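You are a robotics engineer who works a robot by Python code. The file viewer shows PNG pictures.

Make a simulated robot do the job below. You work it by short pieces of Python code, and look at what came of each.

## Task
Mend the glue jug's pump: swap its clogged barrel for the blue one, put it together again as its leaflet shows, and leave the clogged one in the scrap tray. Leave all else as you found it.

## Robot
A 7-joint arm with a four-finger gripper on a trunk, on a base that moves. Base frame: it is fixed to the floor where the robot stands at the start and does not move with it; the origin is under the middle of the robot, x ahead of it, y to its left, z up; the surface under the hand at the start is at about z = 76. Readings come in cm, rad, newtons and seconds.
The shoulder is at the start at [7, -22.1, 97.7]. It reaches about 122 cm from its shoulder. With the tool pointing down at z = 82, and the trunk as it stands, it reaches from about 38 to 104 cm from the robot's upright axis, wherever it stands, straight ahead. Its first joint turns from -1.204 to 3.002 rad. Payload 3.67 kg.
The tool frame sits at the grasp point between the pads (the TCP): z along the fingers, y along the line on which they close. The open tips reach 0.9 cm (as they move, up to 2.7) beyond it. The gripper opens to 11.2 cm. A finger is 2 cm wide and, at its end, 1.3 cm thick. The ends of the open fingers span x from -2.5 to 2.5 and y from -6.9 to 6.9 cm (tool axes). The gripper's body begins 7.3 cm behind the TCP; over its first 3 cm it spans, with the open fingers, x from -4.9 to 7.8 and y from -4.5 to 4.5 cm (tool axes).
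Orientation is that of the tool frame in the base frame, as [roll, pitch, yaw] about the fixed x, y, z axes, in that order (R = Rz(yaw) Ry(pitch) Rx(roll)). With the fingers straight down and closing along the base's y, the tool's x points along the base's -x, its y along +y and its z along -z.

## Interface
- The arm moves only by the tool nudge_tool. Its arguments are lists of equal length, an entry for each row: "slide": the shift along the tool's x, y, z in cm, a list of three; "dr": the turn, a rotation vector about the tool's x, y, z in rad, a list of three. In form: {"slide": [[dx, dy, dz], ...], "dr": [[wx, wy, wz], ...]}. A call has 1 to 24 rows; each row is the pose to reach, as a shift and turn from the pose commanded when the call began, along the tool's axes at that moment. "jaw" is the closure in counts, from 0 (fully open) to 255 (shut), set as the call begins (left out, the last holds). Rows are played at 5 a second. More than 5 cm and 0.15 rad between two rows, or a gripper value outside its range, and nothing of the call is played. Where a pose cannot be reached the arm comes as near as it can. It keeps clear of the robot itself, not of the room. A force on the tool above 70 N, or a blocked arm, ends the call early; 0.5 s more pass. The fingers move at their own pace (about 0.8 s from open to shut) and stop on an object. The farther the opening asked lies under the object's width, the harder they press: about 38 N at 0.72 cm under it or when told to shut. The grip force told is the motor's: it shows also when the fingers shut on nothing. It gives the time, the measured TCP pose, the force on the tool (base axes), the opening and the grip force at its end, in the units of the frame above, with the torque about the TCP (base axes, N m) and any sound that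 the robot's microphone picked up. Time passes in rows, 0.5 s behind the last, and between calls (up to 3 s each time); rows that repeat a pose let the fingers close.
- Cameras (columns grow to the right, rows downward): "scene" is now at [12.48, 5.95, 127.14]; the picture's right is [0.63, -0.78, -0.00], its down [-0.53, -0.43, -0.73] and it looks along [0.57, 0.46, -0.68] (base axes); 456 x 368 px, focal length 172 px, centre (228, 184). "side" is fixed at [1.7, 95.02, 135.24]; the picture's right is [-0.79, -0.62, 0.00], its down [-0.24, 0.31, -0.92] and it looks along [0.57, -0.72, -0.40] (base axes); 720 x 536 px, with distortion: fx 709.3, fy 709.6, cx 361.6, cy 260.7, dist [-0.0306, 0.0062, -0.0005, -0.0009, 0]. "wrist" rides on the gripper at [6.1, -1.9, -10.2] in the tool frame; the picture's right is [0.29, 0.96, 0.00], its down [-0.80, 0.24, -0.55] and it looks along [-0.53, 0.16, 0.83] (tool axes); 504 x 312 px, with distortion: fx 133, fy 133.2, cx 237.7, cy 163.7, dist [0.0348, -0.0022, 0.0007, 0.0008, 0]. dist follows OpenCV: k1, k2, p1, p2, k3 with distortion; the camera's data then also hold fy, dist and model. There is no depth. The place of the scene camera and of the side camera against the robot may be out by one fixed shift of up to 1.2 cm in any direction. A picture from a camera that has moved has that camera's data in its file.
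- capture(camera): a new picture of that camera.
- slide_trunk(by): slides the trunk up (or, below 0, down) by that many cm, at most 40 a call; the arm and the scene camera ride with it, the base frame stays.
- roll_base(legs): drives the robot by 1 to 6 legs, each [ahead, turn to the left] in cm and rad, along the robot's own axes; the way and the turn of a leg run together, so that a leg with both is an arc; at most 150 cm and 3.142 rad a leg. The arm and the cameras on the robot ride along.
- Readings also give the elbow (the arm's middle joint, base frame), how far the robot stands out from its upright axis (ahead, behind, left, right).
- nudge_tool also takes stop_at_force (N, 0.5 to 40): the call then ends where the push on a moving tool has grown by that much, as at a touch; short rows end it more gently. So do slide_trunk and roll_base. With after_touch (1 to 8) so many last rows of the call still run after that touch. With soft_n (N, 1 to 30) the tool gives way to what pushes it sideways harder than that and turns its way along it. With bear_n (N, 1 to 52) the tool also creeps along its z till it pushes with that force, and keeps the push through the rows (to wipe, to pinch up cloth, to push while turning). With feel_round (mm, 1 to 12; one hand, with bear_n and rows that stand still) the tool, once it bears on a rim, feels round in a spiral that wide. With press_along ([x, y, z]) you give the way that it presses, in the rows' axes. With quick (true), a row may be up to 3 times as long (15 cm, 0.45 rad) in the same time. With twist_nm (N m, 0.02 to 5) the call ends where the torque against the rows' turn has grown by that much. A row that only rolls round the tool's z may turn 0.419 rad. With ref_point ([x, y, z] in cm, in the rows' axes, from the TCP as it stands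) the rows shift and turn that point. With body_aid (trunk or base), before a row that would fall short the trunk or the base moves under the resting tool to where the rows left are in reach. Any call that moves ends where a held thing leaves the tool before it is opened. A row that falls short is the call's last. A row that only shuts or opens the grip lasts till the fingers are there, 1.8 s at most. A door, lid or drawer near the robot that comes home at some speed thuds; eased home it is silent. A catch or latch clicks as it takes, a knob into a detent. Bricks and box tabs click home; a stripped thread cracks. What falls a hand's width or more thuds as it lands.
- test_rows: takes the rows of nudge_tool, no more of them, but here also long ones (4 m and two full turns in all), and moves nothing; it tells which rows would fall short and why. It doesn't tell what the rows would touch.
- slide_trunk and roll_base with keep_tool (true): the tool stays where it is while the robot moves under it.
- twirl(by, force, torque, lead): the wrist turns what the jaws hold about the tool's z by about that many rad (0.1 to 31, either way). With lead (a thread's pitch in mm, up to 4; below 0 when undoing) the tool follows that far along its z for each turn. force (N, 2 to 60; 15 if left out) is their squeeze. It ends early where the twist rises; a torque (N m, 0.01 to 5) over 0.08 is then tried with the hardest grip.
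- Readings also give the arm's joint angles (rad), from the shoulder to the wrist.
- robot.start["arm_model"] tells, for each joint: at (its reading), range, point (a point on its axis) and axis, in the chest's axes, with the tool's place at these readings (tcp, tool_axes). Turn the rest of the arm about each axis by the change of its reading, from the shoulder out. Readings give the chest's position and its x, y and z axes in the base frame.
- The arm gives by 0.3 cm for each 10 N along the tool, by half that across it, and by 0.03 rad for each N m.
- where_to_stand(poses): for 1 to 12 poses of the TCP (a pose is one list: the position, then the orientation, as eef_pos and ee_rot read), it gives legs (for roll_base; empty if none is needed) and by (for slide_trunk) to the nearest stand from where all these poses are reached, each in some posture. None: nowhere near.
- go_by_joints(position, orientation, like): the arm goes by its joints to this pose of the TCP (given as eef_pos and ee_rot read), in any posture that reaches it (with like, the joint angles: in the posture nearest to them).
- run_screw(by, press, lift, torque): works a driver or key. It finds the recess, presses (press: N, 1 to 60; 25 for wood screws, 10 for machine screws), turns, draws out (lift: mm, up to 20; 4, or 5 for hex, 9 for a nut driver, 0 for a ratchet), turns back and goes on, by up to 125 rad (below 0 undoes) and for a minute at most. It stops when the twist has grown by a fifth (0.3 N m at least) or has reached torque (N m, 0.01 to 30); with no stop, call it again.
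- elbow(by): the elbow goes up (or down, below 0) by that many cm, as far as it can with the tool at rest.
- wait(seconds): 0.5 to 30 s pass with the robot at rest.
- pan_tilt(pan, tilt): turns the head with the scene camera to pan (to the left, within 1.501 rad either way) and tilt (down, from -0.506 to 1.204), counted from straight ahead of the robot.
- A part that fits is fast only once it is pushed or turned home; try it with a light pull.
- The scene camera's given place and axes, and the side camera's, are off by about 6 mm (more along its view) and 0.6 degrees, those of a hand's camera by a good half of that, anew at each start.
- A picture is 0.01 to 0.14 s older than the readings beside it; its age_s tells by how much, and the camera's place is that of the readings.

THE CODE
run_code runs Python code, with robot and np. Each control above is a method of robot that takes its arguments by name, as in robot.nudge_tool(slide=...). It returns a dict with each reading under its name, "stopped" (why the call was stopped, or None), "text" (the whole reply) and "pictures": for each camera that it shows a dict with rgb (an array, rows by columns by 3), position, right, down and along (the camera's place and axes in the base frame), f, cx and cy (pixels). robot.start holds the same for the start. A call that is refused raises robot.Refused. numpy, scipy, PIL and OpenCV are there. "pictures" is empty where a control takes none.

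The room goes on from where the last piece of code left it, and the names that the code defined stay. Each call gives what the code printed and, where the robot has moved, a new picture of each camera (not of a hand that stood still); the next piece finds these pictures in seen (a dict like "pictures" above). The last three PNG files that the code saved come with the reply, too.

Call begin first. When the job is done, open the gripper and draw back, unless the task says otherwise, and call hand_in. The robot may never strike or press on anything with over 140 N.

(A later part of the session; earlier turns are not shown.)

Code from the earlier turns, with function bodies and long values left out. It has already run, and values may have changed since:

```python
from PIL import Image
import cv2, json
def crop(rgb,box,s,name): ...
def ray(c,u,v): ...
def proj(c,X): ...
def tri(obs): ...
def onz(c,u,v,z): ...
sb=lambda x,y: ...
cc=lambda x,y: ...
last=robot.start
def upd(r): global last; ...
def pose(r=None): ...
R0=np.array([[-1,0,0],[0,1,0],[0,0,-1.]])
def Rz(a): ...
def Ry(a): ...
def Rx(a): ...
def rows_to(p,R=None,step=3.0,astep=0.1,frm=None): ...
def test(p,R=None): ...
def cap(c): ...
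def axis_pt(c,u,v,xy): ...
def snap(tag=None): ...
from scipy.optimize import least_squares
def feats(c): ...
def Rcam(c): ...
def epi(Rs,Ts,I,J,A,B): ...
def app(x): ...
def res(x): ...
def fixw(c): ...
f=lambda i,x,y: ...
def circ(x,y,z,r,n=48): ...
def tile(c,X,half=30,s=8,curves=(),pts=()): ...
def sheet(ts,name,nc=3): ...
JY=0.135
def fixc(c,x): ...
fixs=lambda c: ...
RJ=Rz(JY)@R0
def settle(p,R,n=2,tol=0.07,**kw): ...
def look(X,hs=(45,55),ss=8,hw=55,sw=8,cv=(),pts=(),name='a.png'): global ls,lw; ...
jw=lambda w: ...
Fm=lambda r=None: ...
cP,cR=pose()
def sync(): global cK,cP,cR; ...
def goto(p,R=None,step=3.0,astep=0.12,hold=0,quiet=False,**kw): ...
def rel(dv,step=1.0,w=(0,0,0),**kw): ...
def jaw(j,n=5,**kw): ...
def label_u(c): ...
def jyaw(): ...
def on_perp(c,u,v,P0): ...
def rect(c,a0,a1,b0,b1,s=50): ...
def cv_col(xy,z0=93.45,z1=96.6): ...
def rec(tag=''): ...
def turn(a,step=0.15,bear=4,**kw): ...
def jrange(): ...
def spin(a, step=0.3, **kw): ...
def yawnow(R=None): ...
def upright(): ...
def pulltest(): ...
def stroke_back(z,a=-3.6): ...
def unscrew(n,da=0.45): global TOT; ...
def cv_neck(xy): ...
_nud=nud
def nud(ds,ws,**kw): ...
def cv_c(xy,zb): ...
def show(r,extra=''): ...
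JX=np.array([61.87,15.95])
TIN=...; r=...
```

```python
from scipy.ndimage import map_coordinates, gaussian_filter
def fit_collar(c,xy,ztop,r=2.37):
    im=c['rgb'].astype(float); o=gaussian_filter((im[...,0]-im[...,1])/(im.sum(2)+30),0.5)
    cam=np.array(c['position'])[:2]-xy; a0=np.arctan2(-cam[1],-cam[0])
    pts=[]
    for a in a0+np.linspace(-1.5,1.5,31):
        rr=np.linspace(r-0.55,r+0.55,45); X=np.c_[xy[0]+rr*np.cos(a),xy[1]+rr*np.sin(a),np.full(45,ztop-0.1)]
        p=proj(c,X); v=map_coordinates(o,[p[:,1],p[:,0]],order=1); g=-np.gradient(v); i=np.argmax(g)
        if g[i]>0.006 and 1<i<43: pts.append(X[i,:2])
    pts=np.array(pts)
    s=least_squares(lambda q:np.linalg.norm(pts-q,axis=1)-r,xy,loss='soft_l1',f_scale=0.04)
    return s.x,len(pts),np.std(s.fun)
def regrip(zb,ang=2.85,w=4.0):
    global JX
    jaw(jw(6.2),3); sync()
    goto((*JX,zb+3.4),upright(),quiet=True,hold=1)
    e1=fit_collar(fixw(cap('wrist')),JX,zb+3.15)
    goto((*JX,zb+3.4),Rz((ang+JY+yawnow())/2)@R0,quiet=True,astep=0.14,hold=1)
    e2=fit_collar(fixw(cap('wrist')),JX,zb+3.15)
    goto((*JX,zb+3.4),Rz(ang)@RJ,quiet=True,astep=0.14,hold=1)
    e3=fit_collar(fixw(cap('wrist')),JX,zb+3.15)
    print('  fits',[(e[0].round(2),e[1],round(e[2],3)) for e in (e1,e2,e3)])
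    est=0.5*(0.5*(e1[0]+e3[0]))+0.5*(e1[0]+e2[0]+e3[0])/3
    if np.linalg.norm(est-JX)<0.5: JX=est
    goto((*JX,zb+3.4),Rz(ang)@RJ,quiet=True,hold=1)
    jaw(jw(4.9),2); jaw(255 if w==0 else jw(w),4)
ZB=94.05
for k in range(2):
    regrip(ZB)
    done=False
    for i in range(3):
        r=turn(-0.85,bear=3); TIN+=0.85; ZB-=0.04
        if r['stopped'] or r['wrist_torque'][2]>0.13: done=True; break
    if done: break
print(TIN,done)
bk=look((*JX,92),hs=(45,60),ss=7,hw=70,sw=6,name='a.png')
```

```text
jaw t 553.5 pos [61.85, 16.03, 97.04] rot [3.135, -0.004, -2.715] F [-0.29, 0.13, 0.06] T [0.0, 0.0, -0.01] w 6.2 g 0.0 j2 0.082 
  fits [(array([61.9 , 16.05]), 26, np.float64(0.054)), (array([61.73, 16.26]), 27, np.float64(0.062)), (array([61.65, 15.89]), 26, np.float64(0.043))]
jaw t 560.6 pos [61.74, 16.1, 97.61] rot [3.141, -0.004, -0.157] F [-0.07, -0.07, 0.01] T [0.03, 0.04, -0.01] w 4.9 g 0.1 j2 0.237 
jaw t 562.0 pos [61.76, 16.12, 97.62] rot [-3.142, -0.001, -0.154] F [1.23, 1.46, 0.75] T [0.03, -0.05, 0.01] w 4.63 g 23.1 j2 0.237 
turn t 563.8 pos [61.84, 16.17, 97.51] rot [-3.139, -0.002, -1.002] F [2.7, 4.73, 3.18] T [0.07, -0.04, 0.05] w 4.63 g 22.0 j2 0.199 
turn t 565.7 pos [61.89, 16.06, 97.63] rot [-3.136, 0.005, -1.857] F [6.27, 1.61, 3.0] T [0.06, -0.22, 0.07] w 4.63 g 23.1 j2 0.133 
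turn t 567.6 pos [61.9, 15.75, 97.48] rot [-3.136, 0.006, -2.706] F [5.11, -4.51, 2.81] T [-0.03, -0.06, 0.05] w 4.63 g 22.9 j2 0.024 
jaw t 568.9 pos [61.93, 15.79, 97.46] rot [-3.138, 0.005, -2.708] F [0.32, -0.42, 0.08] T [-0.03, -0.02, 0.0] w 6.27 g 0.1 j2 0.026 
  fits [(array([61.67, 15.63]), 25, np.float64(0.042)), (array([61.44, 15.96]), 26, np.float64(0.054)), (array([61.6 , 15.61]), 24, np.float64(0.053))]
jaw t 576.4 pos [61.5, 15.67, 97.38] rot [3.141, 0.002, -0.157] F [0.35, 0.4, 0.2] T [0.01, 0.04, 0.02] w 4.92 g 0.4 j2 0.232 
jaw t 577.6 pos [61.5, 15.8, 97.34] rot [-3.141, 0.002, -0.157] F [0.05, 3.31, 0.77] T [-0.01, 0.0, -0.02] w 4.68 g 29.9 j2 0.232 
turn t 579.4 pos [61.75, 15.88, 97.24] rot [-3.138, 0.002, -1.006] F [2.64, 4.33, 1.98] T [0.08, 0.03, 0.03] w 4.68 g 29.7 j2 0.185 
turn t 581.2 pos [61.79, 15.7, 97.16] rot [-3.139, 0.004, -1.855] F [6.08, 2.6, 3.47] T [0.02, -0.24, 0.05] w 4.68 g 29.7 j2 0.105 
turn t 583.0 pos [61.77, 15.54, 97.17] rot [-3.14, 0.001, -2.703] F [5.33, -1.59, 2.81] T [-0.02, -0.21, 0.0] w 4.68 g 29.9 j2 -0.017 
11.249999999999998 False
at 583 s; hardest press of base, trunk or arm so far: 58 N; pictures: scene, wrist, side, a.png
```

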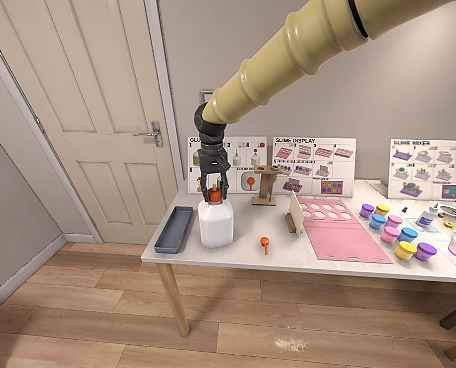

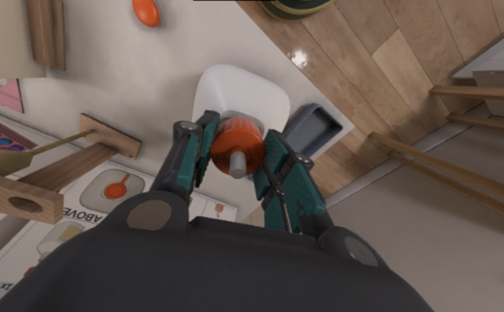

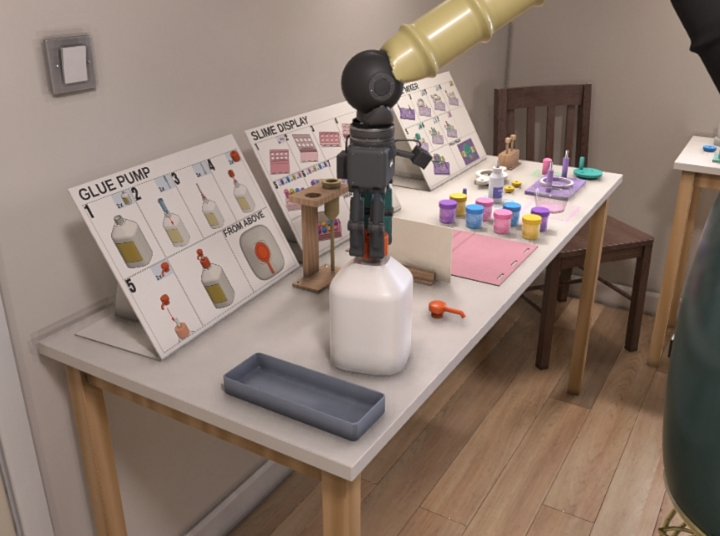

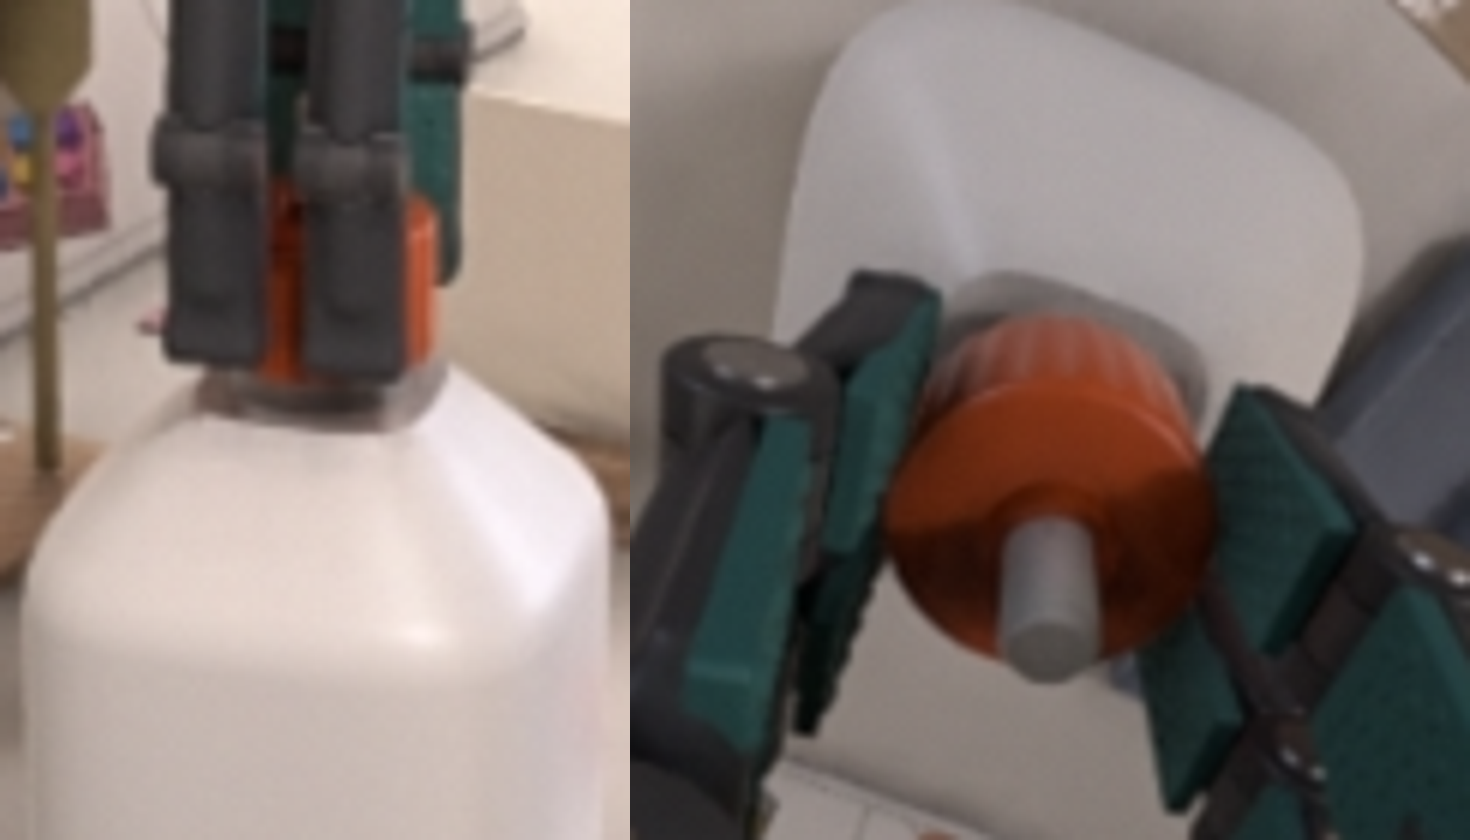

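```python
def turn2(a,bear=3,step=0.15):
    F=Fm().copy(); F[2]=0
    d=cR.T@np.clip(F*0.02,-0.15,0.15) if np.linalg.norm(F)>1 else np.zeros(3)
    n=int(np.ceil(abs(a)/step)); fr=[(i+1)/n for i in range(n)]+[1,1]
    r=nud([d*f for f in fr],[[0,0,-a*f] for f in fr],bear_n=bear); show(r,'turn'); return r
def regrip(z,ang=2.85,w=4.0):
    global JX
    for _ in range(2):
        F=Fm().copy(); F[2]=0
        if np.linalg.norm(F)>1.5: nud([cR.T@np.clip(F*0.02,-0.15,0.15)]*3,[[0,0,0]]*3,track=False)
    JX=pose()[0][:2].copy()
    jaw(jw(6.2),3); sync()
    goto((*JX,z),upright(),quiet=True)
    if last['joint angles'][1]<0.08:
        goto((*JX,z),Rz(0.9)@RJ,quiet=True,astep=0.14); upd(robot.elbow(by=-5))
    goto((*JX,z),Rz(1.6)@RJ,quiet=True,astep=0.14); goto((*JX,z),Rz(ang)@RJ,quiet=True,astep=0.14,hold=1)
    jaw(jw(4.9),2); jaw(255 if w==0 else jw(w),4)
for k in range(2):
    regrip(97.1,w=0)
    done=False
    for i in range(6):
        r=turn2(-0.42); TIN+=0.42
        if r['stopped'] or r['wrist_torque'][2]>0.12: done=True; break
    if done: break
print(TIN,done)
bk=look((*JX,92),hs=(45,60),ss=7,hw=70,sw=6,name='a.png')
```

```text
jaw t 586.5 pos [61.88, 15.69, 97.25] rot [-3.141, -0.006, -2.704] F [-0.1, 0.1, 0.08] T [-0.02, 0.0, 0.01] w 6.22 g 0.0 j2 -0.017 
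jaw t 594.0 pos [61.8, 15.42, 97.08] rot [-3.138, -0.001, -0.158] F [0.12, 0.24, -0.14] T [0.01, 0.04, -0.01] w 4.9 g 0.0 j2 0.25 
jaw t 595.2 pos [61.74, 15.53, 97.15] rot [-3.138, -0.001, -0.16] F [-0.12, 0.07, 0.53] T [0.02, 0.03, -0.01] w 4.66 g 37.5 j2 0.25 
turn t 596.4 pos [61.72, 15.49, 97.13] rot [-3.14, -0.002, -0.58] F [0.29, -3.34, 3.01] T [0.02, -0.03, 0.03] w 4.66 g 37.3 j2 0.234 
turn t 597.6 pos [61.7, 15.39, 97.15] rot [-3.141, -0.001, -0.998] F [-2.52, -2.88, 3.0] T [-0.02, 0.03, 0.06] w 4.66 g 37.6 j2 0.215 
turn t 598.8 pos [61.65, 15.37, 97.13] rot [-3.137, -0.001, -1.423] F [-0.48, 0.96, 2.71] T [0.0, 0.01, 0.05] w 4.66 g 37.8 j2 0.188 
turn t 600.0 pos [61.63, 15.39, 97.07] rot [-3.139, -0.001, -1.838] F [-3.79, 0.14, 3.2] T [0.0, -0.03, 0.08] w 4.66 g 37.4 j2 0.15 
turn t 601.2 pos [61.58, 15.41, 97.05] rot [-3.137, 0.002, -2.255] F [-0.99, 0.59, 2.94] T [-0.05, -0.01, 0.08] w 4.66 g 37.8 j2 0.105 
turn t 602.4 pos [61.59, 15.48, 97.06] rot [-3.14, 0.002, -2.68] F [-3.71, 0.89, 4.08] T [-0.28, -0.07, 0.0] w 4.66 g 37.5 j2 0.049 
jaw t 605.6 pos [61.61, 15.46, 97.04] rot [-3.137, 0.002, -2.682] F [0.08, 0.05, -0.11] T [0.01, 0.0, 0.0] w 6.17 g 0.0 j2 0.047 
jaw t 612.6 pos [61.46, 15.5, 97.03] rot [-3.141, 0.0, -0.151] F [0.21, 0.19, -0.01] T [-0.01, 0.0, -0.01] w 4.88 g 0.1 j2 0.251 
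jaw t 613.8 pos [61.47, 15.51, 97.04] rot [-3.141, 0.0, -0.151] F [-0.21, 0.28, 0.18] T [0.01, -0.02, -0.02] w 4.67 g 37.5 j2 0.251 
turn t 615.0 pos [61.48, 15.53, 97.02] rot [3.139, -0.002, -0.576] F [0.22, 0.32, 3.17] T [-0.01, 0.02, 0.02] w 4.67 g 37.3 j2 0.239 
turn t 616.2 pos [61.49, 15.55, 97.0] rot [3.141, -0.003, -0.997] F [2.09, 2.12, 2.97] T [0.02, 0.0, 0.05] w 4.67 g 38.0 j2 0.222 
turn t 617.4 pos [61.57, 15.63, 97.11] rot [3.14, -0.003, -1.415] F [0.24, 0.79, 3.53] T [-0.01, -0.02, 0.05] w 4.67 g 37.5 j2 0.195 
turn t 618.6 pos [61.59, 15.63, 97.09] rot [3.141, 0.0, -1.836] F [0.32, 1.23, 3.65] T [0.02, 0.02, 0.06] w 4.67 g 38.0 j2 0.162 
turn t 619.8 pos [61.61, 15.63, 97.07] rot [-3.141, -0.003, -2.253] F [-0.03, -2.0, 3.38] T [0.0, 0.04, 0.01] w 4.67 g 37.4 j2 0.12 
turn t 621.0 pos [61.7, 15.62, 96.88] rot [3.141, 0.001, -2.677] F [3.16, -0.85, 3.58] T [-0.02, -0.01, 0.0] w 4.67 g 37.2 j2 0.068 
16.29 False
at 621 s; hardest press of base, trunk or arm so far: 58 N; pictures: scene, wrist, side, a.png
```

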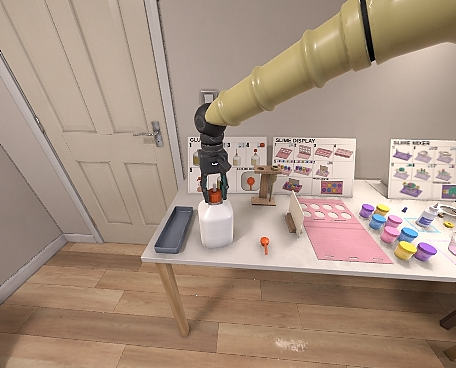

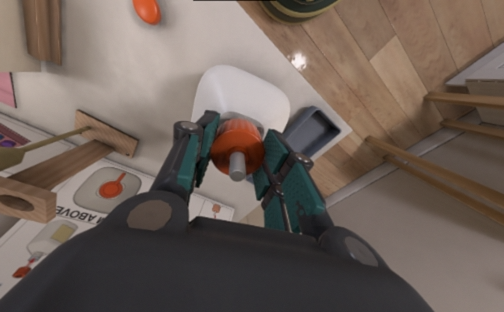

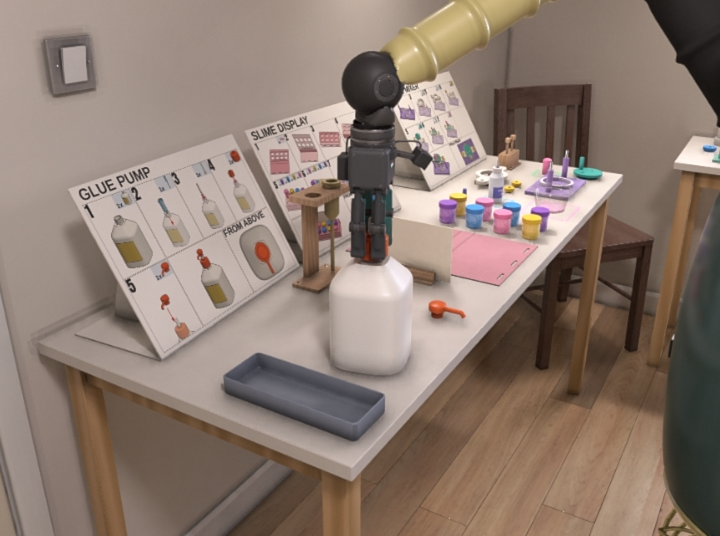

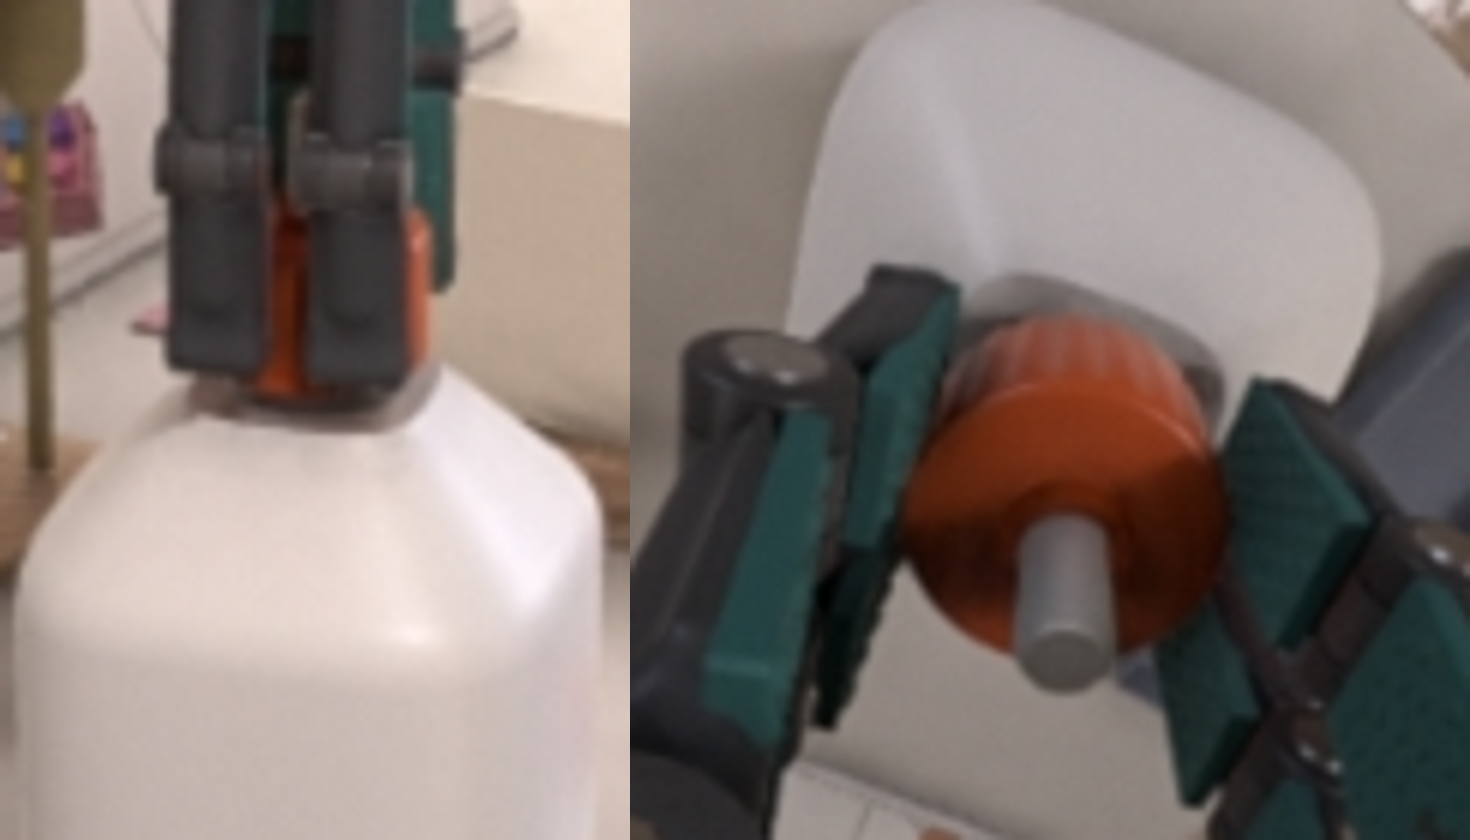

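```python
for k in range(2):
    regrip(96.9,w=0)
    done=False
    for i in range(6):
        r=turn2(-0.42); TIN+=0.42
        if r['stopped'] or r['wrist_torque'][2]>0.12: done=True; break
    if done: break
print(TIN,done)
bk=look((*JX,92),hs=(45,60),ss=7,hw=70,sw=6,name='a.png')
```

```text
jaw t 622.7 pos [61.72, 15.59, 96.87] rot [3.141, -0.001, -2.675] F [0.26, 0.22, 0.3] T [0.03, 0.0, -0.02] w 6.25 g 0.1 j2 0.068 
jaw t 630.4 pos [61.61, 15.66, 96.9] rot [-3.139, 0.004, -0.158] F [0.25, 0.18, -0.09] T [0.02, -0.02, -0.06] w 4.96 g 0.1 j2 0.253 
jaw t 631.6 pos [61.61, 15.59, 96.92] rot [3.14, 0.0, -0.157] F [0.03, -1.92, 0.38] T [-0.04, -0.01, -0.01] w 4.61 g 37.5 j2 0.253 
turn t 632.8 pos [61.6, 15.57, 96.9] rot [3.141, 0.001, -0.574] F [0.11, -3.53, 2.83] T [-0.06, 0.06, 0.06] w 4.61 g 37.6 j2 0.244 
turn t 634.0 pos [61.58, 15.55, 96.88] rot [3.14, 0.0, -0.999] F [0.14, 0.08, 3.13] T [0.0, -0.04, 0.06] w 4.61 g 37.1 j2 0.23 
turn t 635.2 pos [61.64, 15.46, 96.9] rot [3.14, 0.0, -1.417] F [0.07, -0.74, 3.45] T [-0.07, -0.05, 0.04] w 4.61 g 38.1 j2 0.208 
turn t 636.4 pos [61.62, 15.46, 96.88] rot [3.139, 0.003, -1.839] F [-0.34, -0.44, 3.16] T [-0.06, 0.01, 0.03] w 4.61 g 37.3 j2 0.178 
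turn t 637.6 pos [61.6, 15.47, 96.86] rot [3.139, 0.002, -2.259] F [-0.88, 1.26, 4.15] T [0.02, 0.01, 0.03] w 4.61 g 37.4 j2 0.138 
turn t 638.8 pos [61.53, 15.55, 96.91] rot [3.14, 0.001, -2.681] F [-0.69, 1.46, 3.34] T [-0.05, 0.0, 0.02] w 4.61 g 37.4 j2 0.089 
jaw t 640.5 pos [61.57, 15.53, 96.84] rot [3.14, -0.001, -2.681] F [0.15, -0.17, 0.98] T [-0.01, -0.01, 0.03] w 6.19 g 0.0 j2 0.087 
jaw t 646.4 pos [61.6, 15.59, 96.81] rot [3.14, -0.002, -0.157] F [0.03, -0.1, 0.04] T [-0.02, -0.01, -0.02] w 4.88 g 0.1 j2 0.244 
jaw t 647.6 pos [61.61, 15.63, 96.83] rot [-3.141, -0.002, -0.159] F [-0.41, 0.91, 0.43] T [0.02, 0.0, 0.0] w 4.64 g 37.4 j2 0.244 
turn t 648.8 pos [61.61, 15.61, 96.81] rot [-3.14, -0.003, -0.575] F [2.45, 1.0, 4.0] T [-0.03, -0.03, 0.16] w 4.64 g 37.1 j2 0.229 
19.23000000000001 True
at 649 s; hardest press of base, trunk or arm so far: 58 N; pictures: scene, wrist, side, a.png
```

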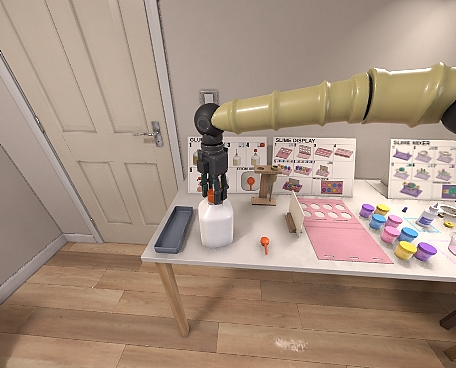

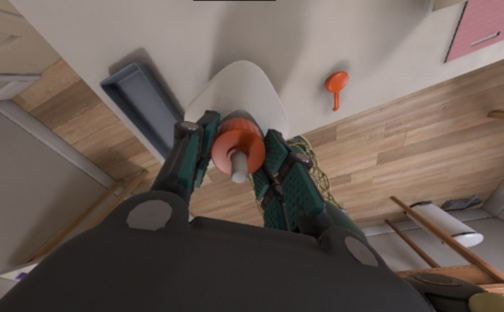

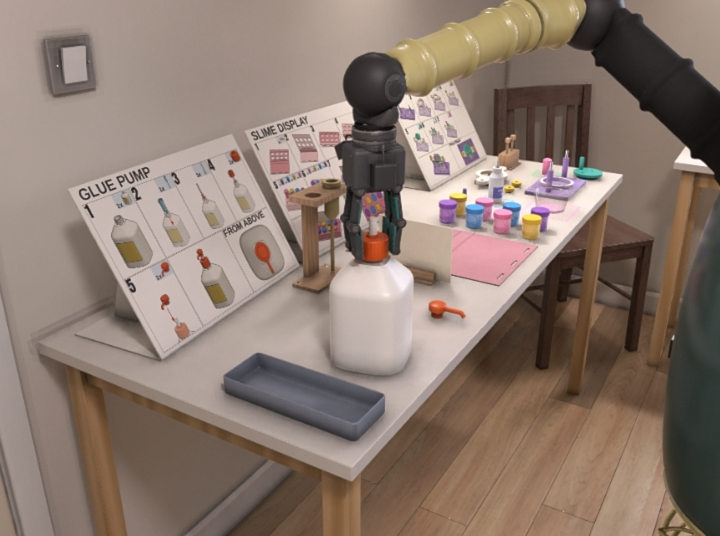

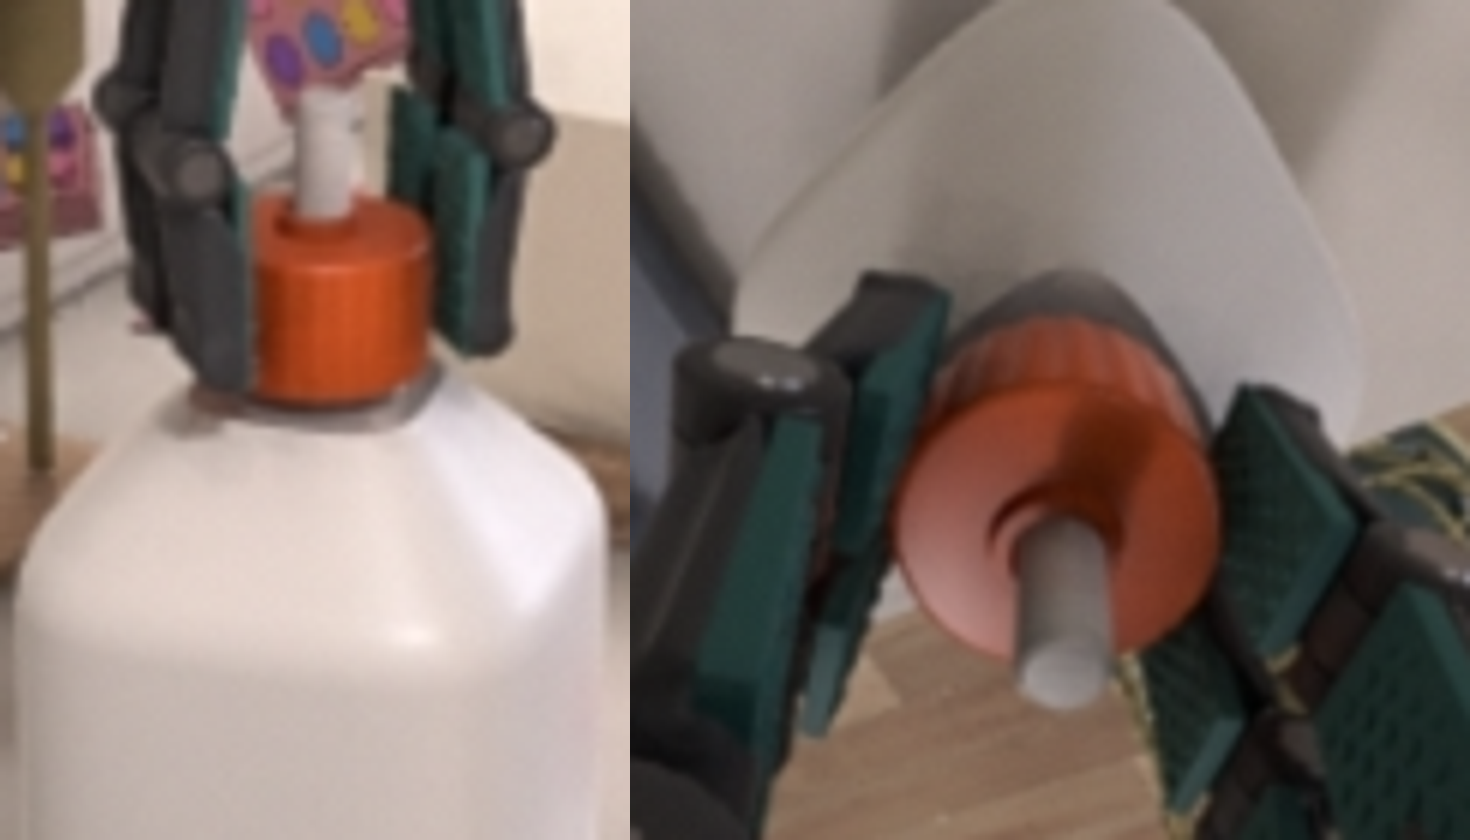

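```python
log=[]
def rec2(): log.append((cap('wrist'),cap('side'),dict(last)))
r=nud([[0,0,0]]*12,[[0,0,0]]*12,bear_n=27); show(r,'bear'); rec2()
for i in range(8):
    r=nud([[0,0,0]]*4,[[0,0,0.05],[0,0,0.1],[0,0,0.1],[0,0,0.1]],bear_n=27); show(r,'turn'); rec2()
    if r['stopped'] or r['eef_pos'][2]<96.1 or r['wrist_torque'][2]>0.6: break
ims=[np.array(Image.fromarray(l[0]['rgb']).crop((180,52,296,168)).resize((464,464),Image.BICUBIC)) for l in log]
sheet([(i,None) for i in ims],'a.png')
```

```text
bear t 651.4 pos [61.6, 15.62, 96.81] rot [-3.14, -0.006, -0.578] F [1.26, 0.63, 24.62] T [-0.14, 0.02, 0.15] w 4.64 g 37.7 j2 0.227 
turn t 652.4 pos [61.5, 15.59, 96.89] rot [-3.141, -0.015, -0.667] F [4.51, 1.66, 25.03] T [-0.19, -0.09, 0.43] w 4.64 g 37.1 j2 0.222 
turn t 653.4 pos [61.43, 15.54, 96.68] rot [-3.133, -0.007, -0.767] F [3.48, 1.08, 24.91] T [-0.07, -0.11, 0.36] w 4.59 g 36.7 j2 0.218 
turn t 654.4 pos [61.47, 15.51, 96.64] rot [-3.133, -0.009, -0.864] F [3.76, 1.59, 24.61] T [-0.02, -0.15, 0.38] w 4.59 g 36.1 j2 0.213 
turn t 655.4 pos [61.47, 15.52, 96.54] rot [-3.137, -0.011, -0.966] F [1.0, -2.73, 25.56] T [-0.19, -0.01, 0.38] w 4.61 g 36.0 j2 0.204 
turn t 656.4 pos [61.46, 15.53, 96.49] rot [-3.138, -0.009, -1.063] F [1.81, -2.11, 26.45] T [-0.17, 0.14, 0.39] w 4.61 g 37.1 j2 0.197 
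turn t 657.4 pos [61.53, 15.51, 96.3] rot [-3.136, -0.005, -1.164] F [0.24, -0.73, 24.9] T [-0.06, -0.09, 0.55] w 4.61 g 37.6 j2 0.192 
turn t 658.4 pos [61.48, 15.38, 95.98] rot [-3.135, 0.0, -1.269] F [0.5, -1.14, 21.55] T [-0.06, 0.0, 0.27] w 4.69 g 38.0 j2 0.187
at 658 s; hardest press of base, trunk or arm so far: 58 N; pictures: scene, wrist, side, a.png
```

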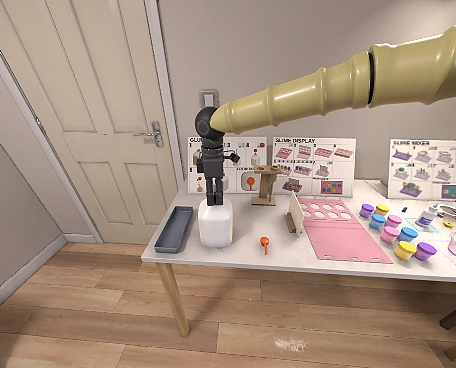

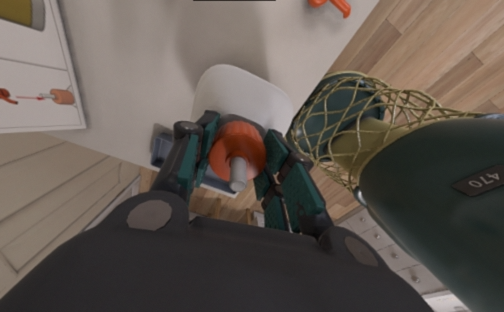

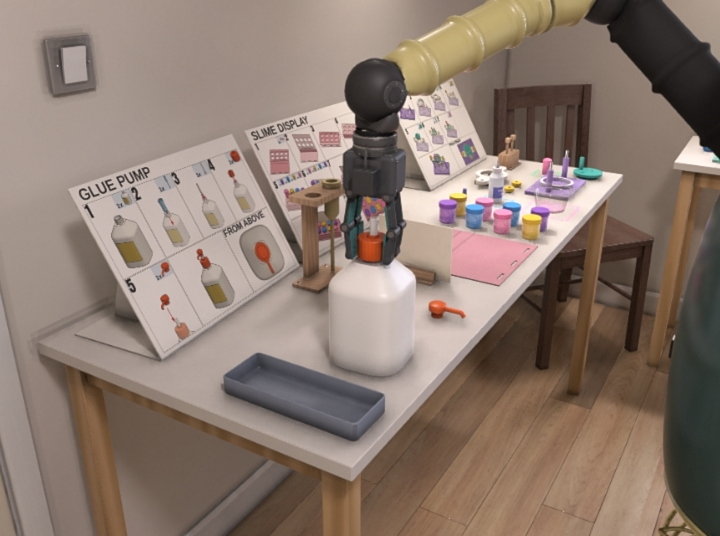

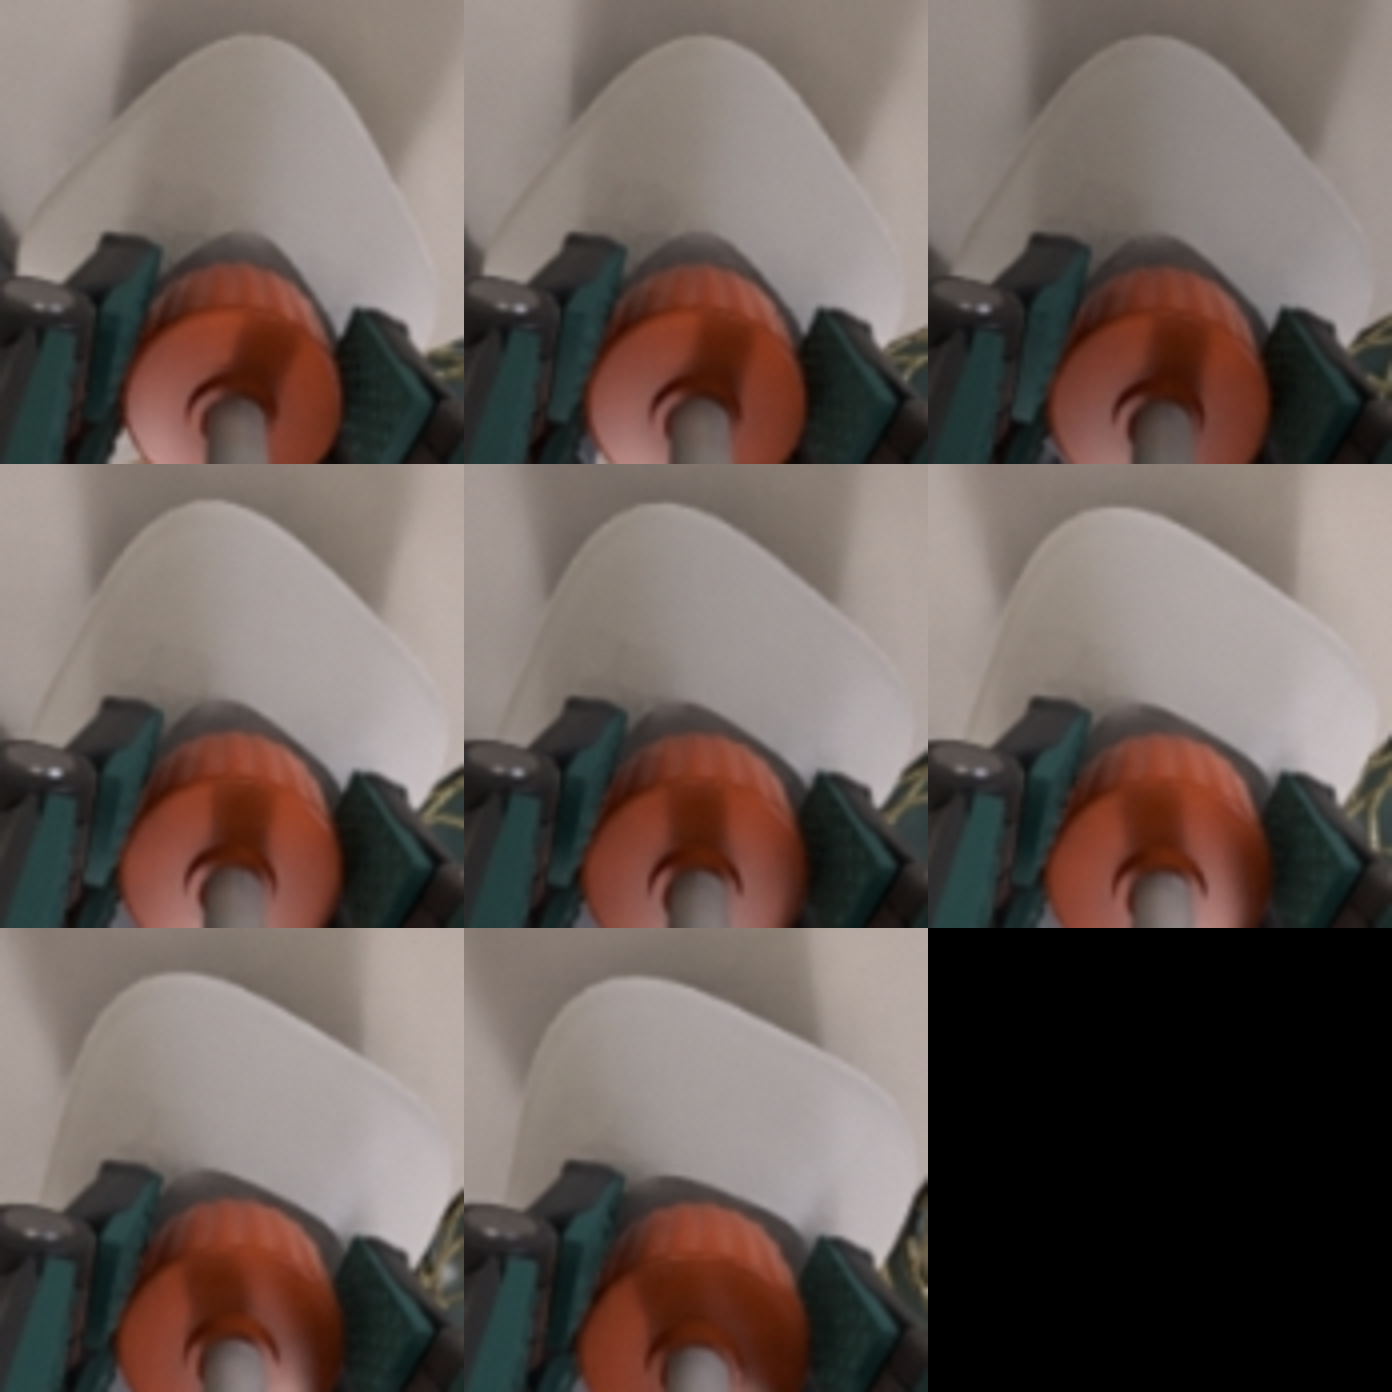

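```python
def unload():
    sync()
    for i in range(10):
        if Fm()[2]<3: break
        rel((0,0,min(0.3,Fm()[2]*0.03)),step=0.15,hold=2,quiet=True)
    show(last,'unloaded'); sync()
unload()
regrip(96.95,w=0)
log=[]
r=nud([[0,0,0]]*12,[[0,0,0]]*12,bear_n=21); show(r,'bear'); rec2()
for i in range(5):
    r=nud([[0,0,0]]*4,[[0,0,0.05],[0,0,0.1],[0,0,0.1],[0,0,0.1]],bear_n=21); show(r,'turn'); rec2()
    if r['stopped'] or r['eef_pos'][2]<96.2 or r['wrist_torque'][2]>0.65: break
ims=[np.array(Image.fromarray(l[0]['rgb']).crop((180,52,296,168)).resize((464,464),Image.BICUBIC)) for l in log]
sheet([(i,None) for i in ims],'a.png')
ims=[np.array(Image.fromarray(l[1]['rgb']).crop((340,225,404,289)).resize((512,512),Image.BICUBIC)) for l in log]
sheet([(i,None) for i in ims],'b.png')
```

```text
unloaded t 661.8 pos [61.48, 15.38, 95.98] rot [-3.132, -0.003, -1.272] F [2.09, -1.41, 2.63] T [0.08, -0.13, 0.22] w 4.69 g 37.8 j2 0.185 
jaw t 664.2 pos [61.54, 15.48, 96.14] rot [-3.141, -0.003, -1.281] F [-0.11, -0.65, 0.59] T [0.02, 0.01, 0.02] w 6.25 g 0.1 j2 0.183 
jaw t 668.4 pos [61.58, 15.38, 96.9] rot [-3.14, 0.001, -0.15] F [-0.11, -0.18, 0.14] T [0.02, 0.01, 0.01] w 4.95 g 0.1 j2 0.241 
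jaw t 669.6 pos [61.59, 15.38, 96.87] rot [-3.14, 0.001, -0.15] F [1.74, 1.17, 0.5] T [-0.08, -0.01, -0.01] w 4.7 g 37.8 j2 0.241 
bear t 672.2 pos [61.58, 15.37, 96.86] rot [-3.133, -0.002, -0.15] F [4.12, 1.58, 19.26] T [0.09, 0.03, -0.01] w 4.7 g 38.3 j2 0.241 
turn t 673.2 pos [61.5, 15.41, 96.74] rot [-3.131, -0.004, -0.243] F [-1.36, 0.3, 18.28] T [0.2, -0.14, 0.23] w 4.6 g 34.9 j2 0.239 
turn t 674.3 pos [61.41, 15.42, 96.64] rot [-3.135, -0.003, -0.336] F [-0.31, 1.59, 20.5] T [0.06, -0.17, 0.33] w 4.6 g 34.1 j2 0.23 
turn t 675.3 pos [61.41, 15.39, 96.63] rot [-3.135, -0.004, -0.439] F [0.82, -0.03, 21.01] T [-0.2, -0.06, 0.32] w 4.6 g 33.7 j2 0.227 
turn t 676.3 pos [61.6, 15.44, 96.59] rot [-3.137, -0.001, -0.537] F [-1.21, 0.52, 19.3] T [-0.19, -0.05, 0.41] w 4.6 g 34.1 j2 0.222 
turn t 677.3 pos [61.45, 15.46, 96.47] rot [-3.138, -0.006, -0.637] F [1.07, 0.34, 20.7] T [-0.17, 0.02, 0.41] w 4.6 g 34.2 j2 0.215
at 677 s; hardest press of base, trunk or arm so far: 58 N; pictures: scene, wrist, side, a.png, b.png
```

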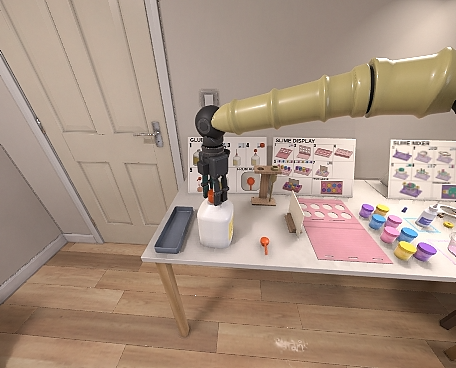

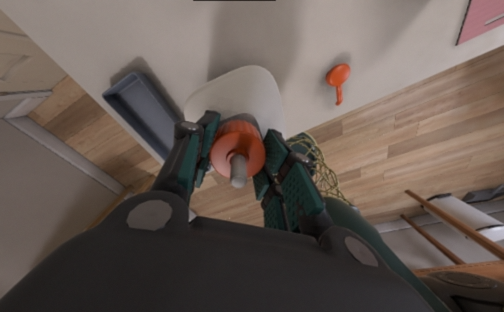

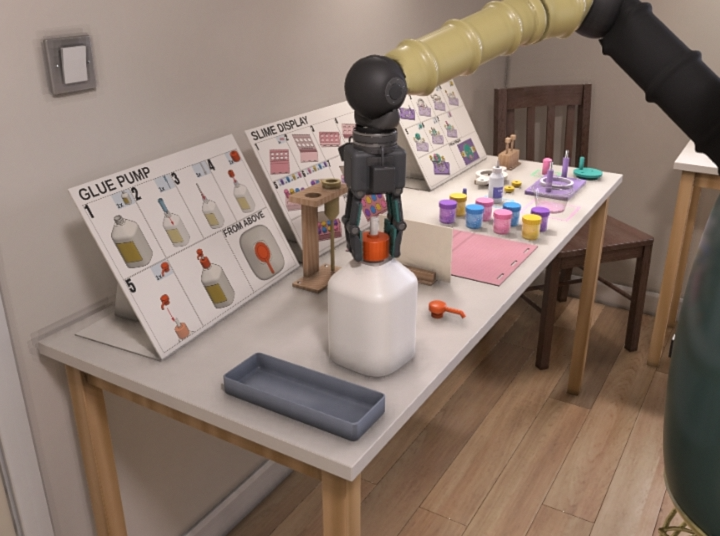

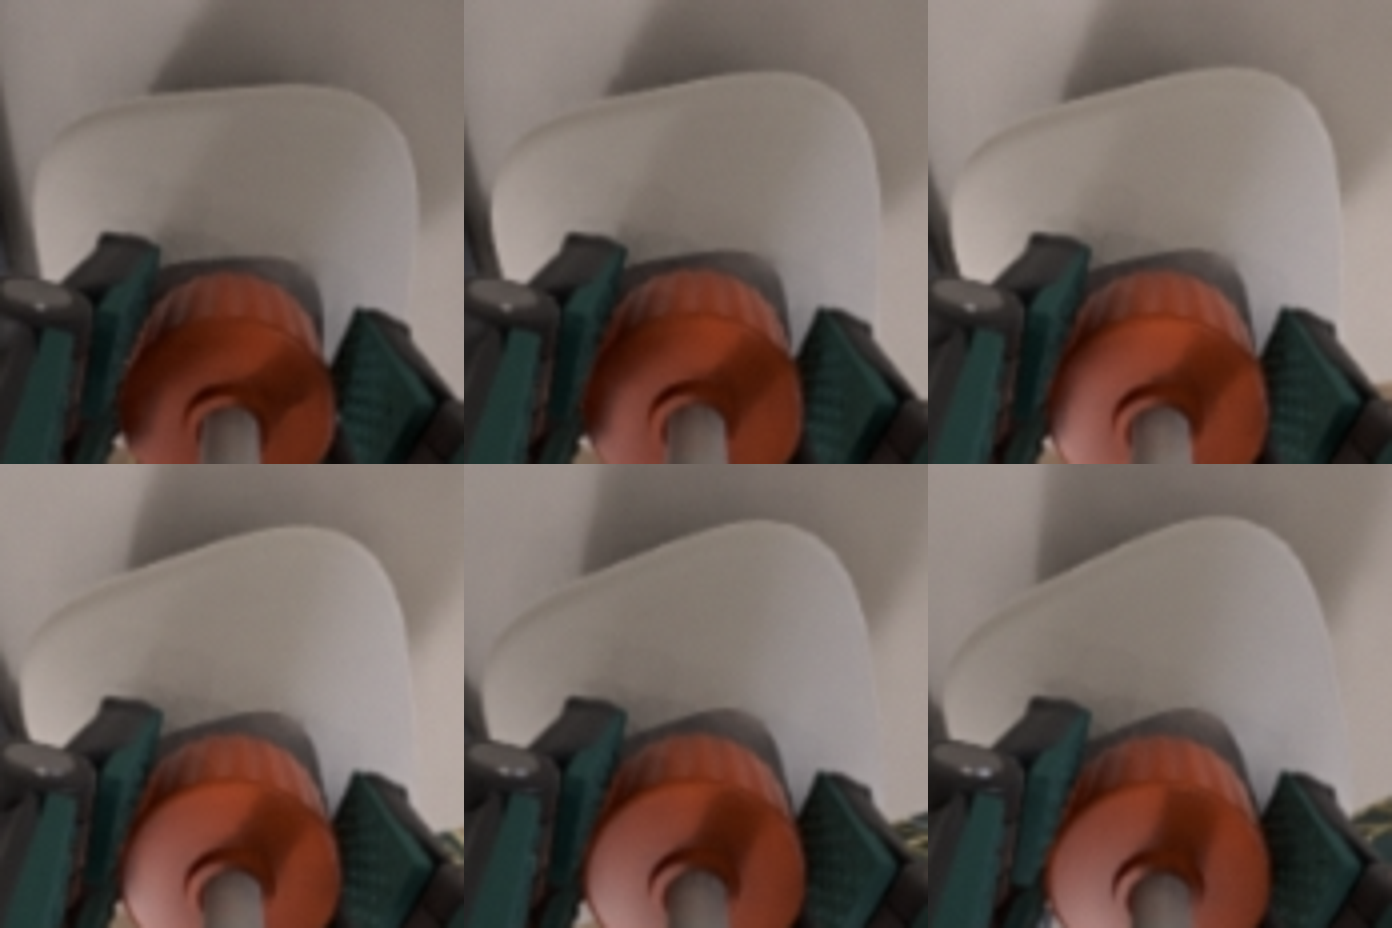

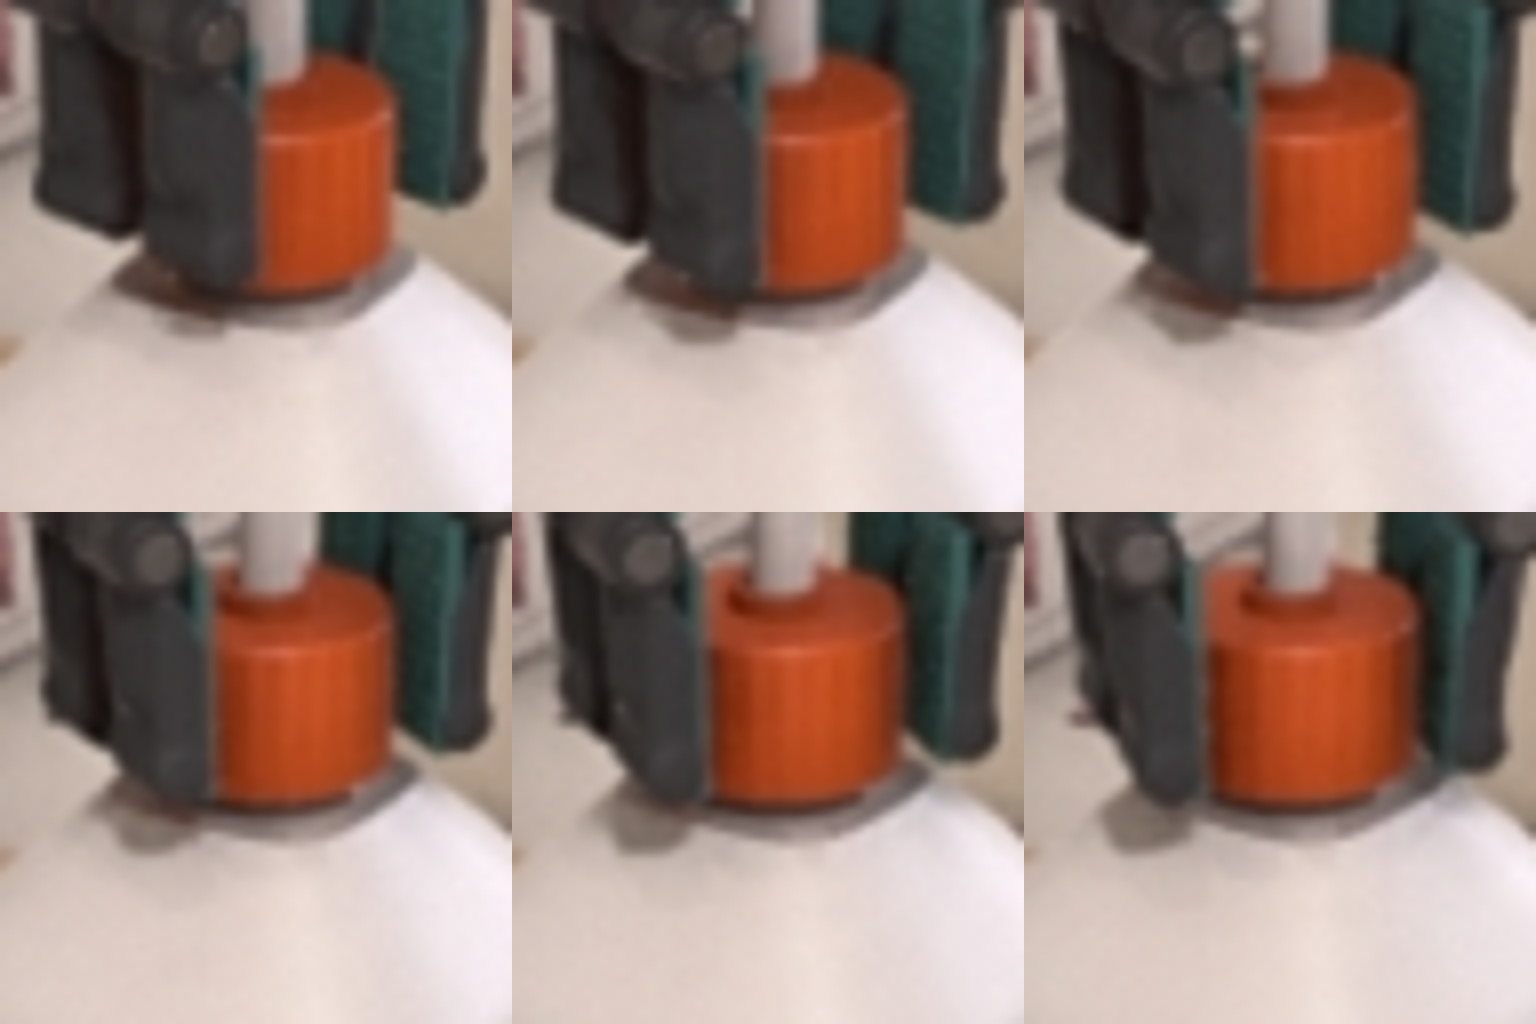

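```python
def unwrap(c,xy,z0,z1,a0,a1,r=2.37,n=500):
    a,z=np.meshgrid(np.linspace(a0,a1,n),np.linspace(z1,z0,40))
    X=np.c_[xy[0]+r*np.cos(a.ravel()),xy[1]+r*np.sin(a.ravel()),z.ravel()]
    p=proj(c,X).reshape(*a.shape,2).astype(np.float32)
    return cv2.remap(c['rgb'],p[...,0],p[...,1],cv2.INTER_CUBIC)
rows=[];rows2=[]
for w,s,l in log:
    p,R=pose(l); yw=yawnow(R)
    c=fixw(w); e=fit_collar(c,p[:2],96.6)[0]
    u=unwrap(c,e,94.2,96.0,yw+np.pi+0.3-0.8,yw+np.pi+0.3+0.8).astype(float).mean(2)
    u=u-gaussian_filter(u,(0,25)); rows.append(np.clip(128+u*14,0,255))
    u=unwrap(fixs(s),np.array([61.45,15.45]),94.0,96.0,2.22-0.8,2.22+0.8).astype(float).mean(2)
    u=gaussian_filter(u,(6,0)); u=u-gaussian_filter(u,(0,25)); rows2.append(np.clip(128+u*25,0,255))
    print(round(yw,3),e.round(2))
Image.fromarray(np.hstack([np.vstack(rows),np.vstack(rows2)]).astype(np.uint8)).resize((1500,720)).save('a.png')
```

```text
2.992 [61.33 15.24]
2.899 [61.16 15.27]
2.806 [61.31 15.44]
2.703 [61.22 15.26]
2.605 [61.21 15.3 ]
2.505 [61.38 15.3 ]
at 677 s; hardest press of base, trunk or arm so far: 58 N; pictures: a.png
```

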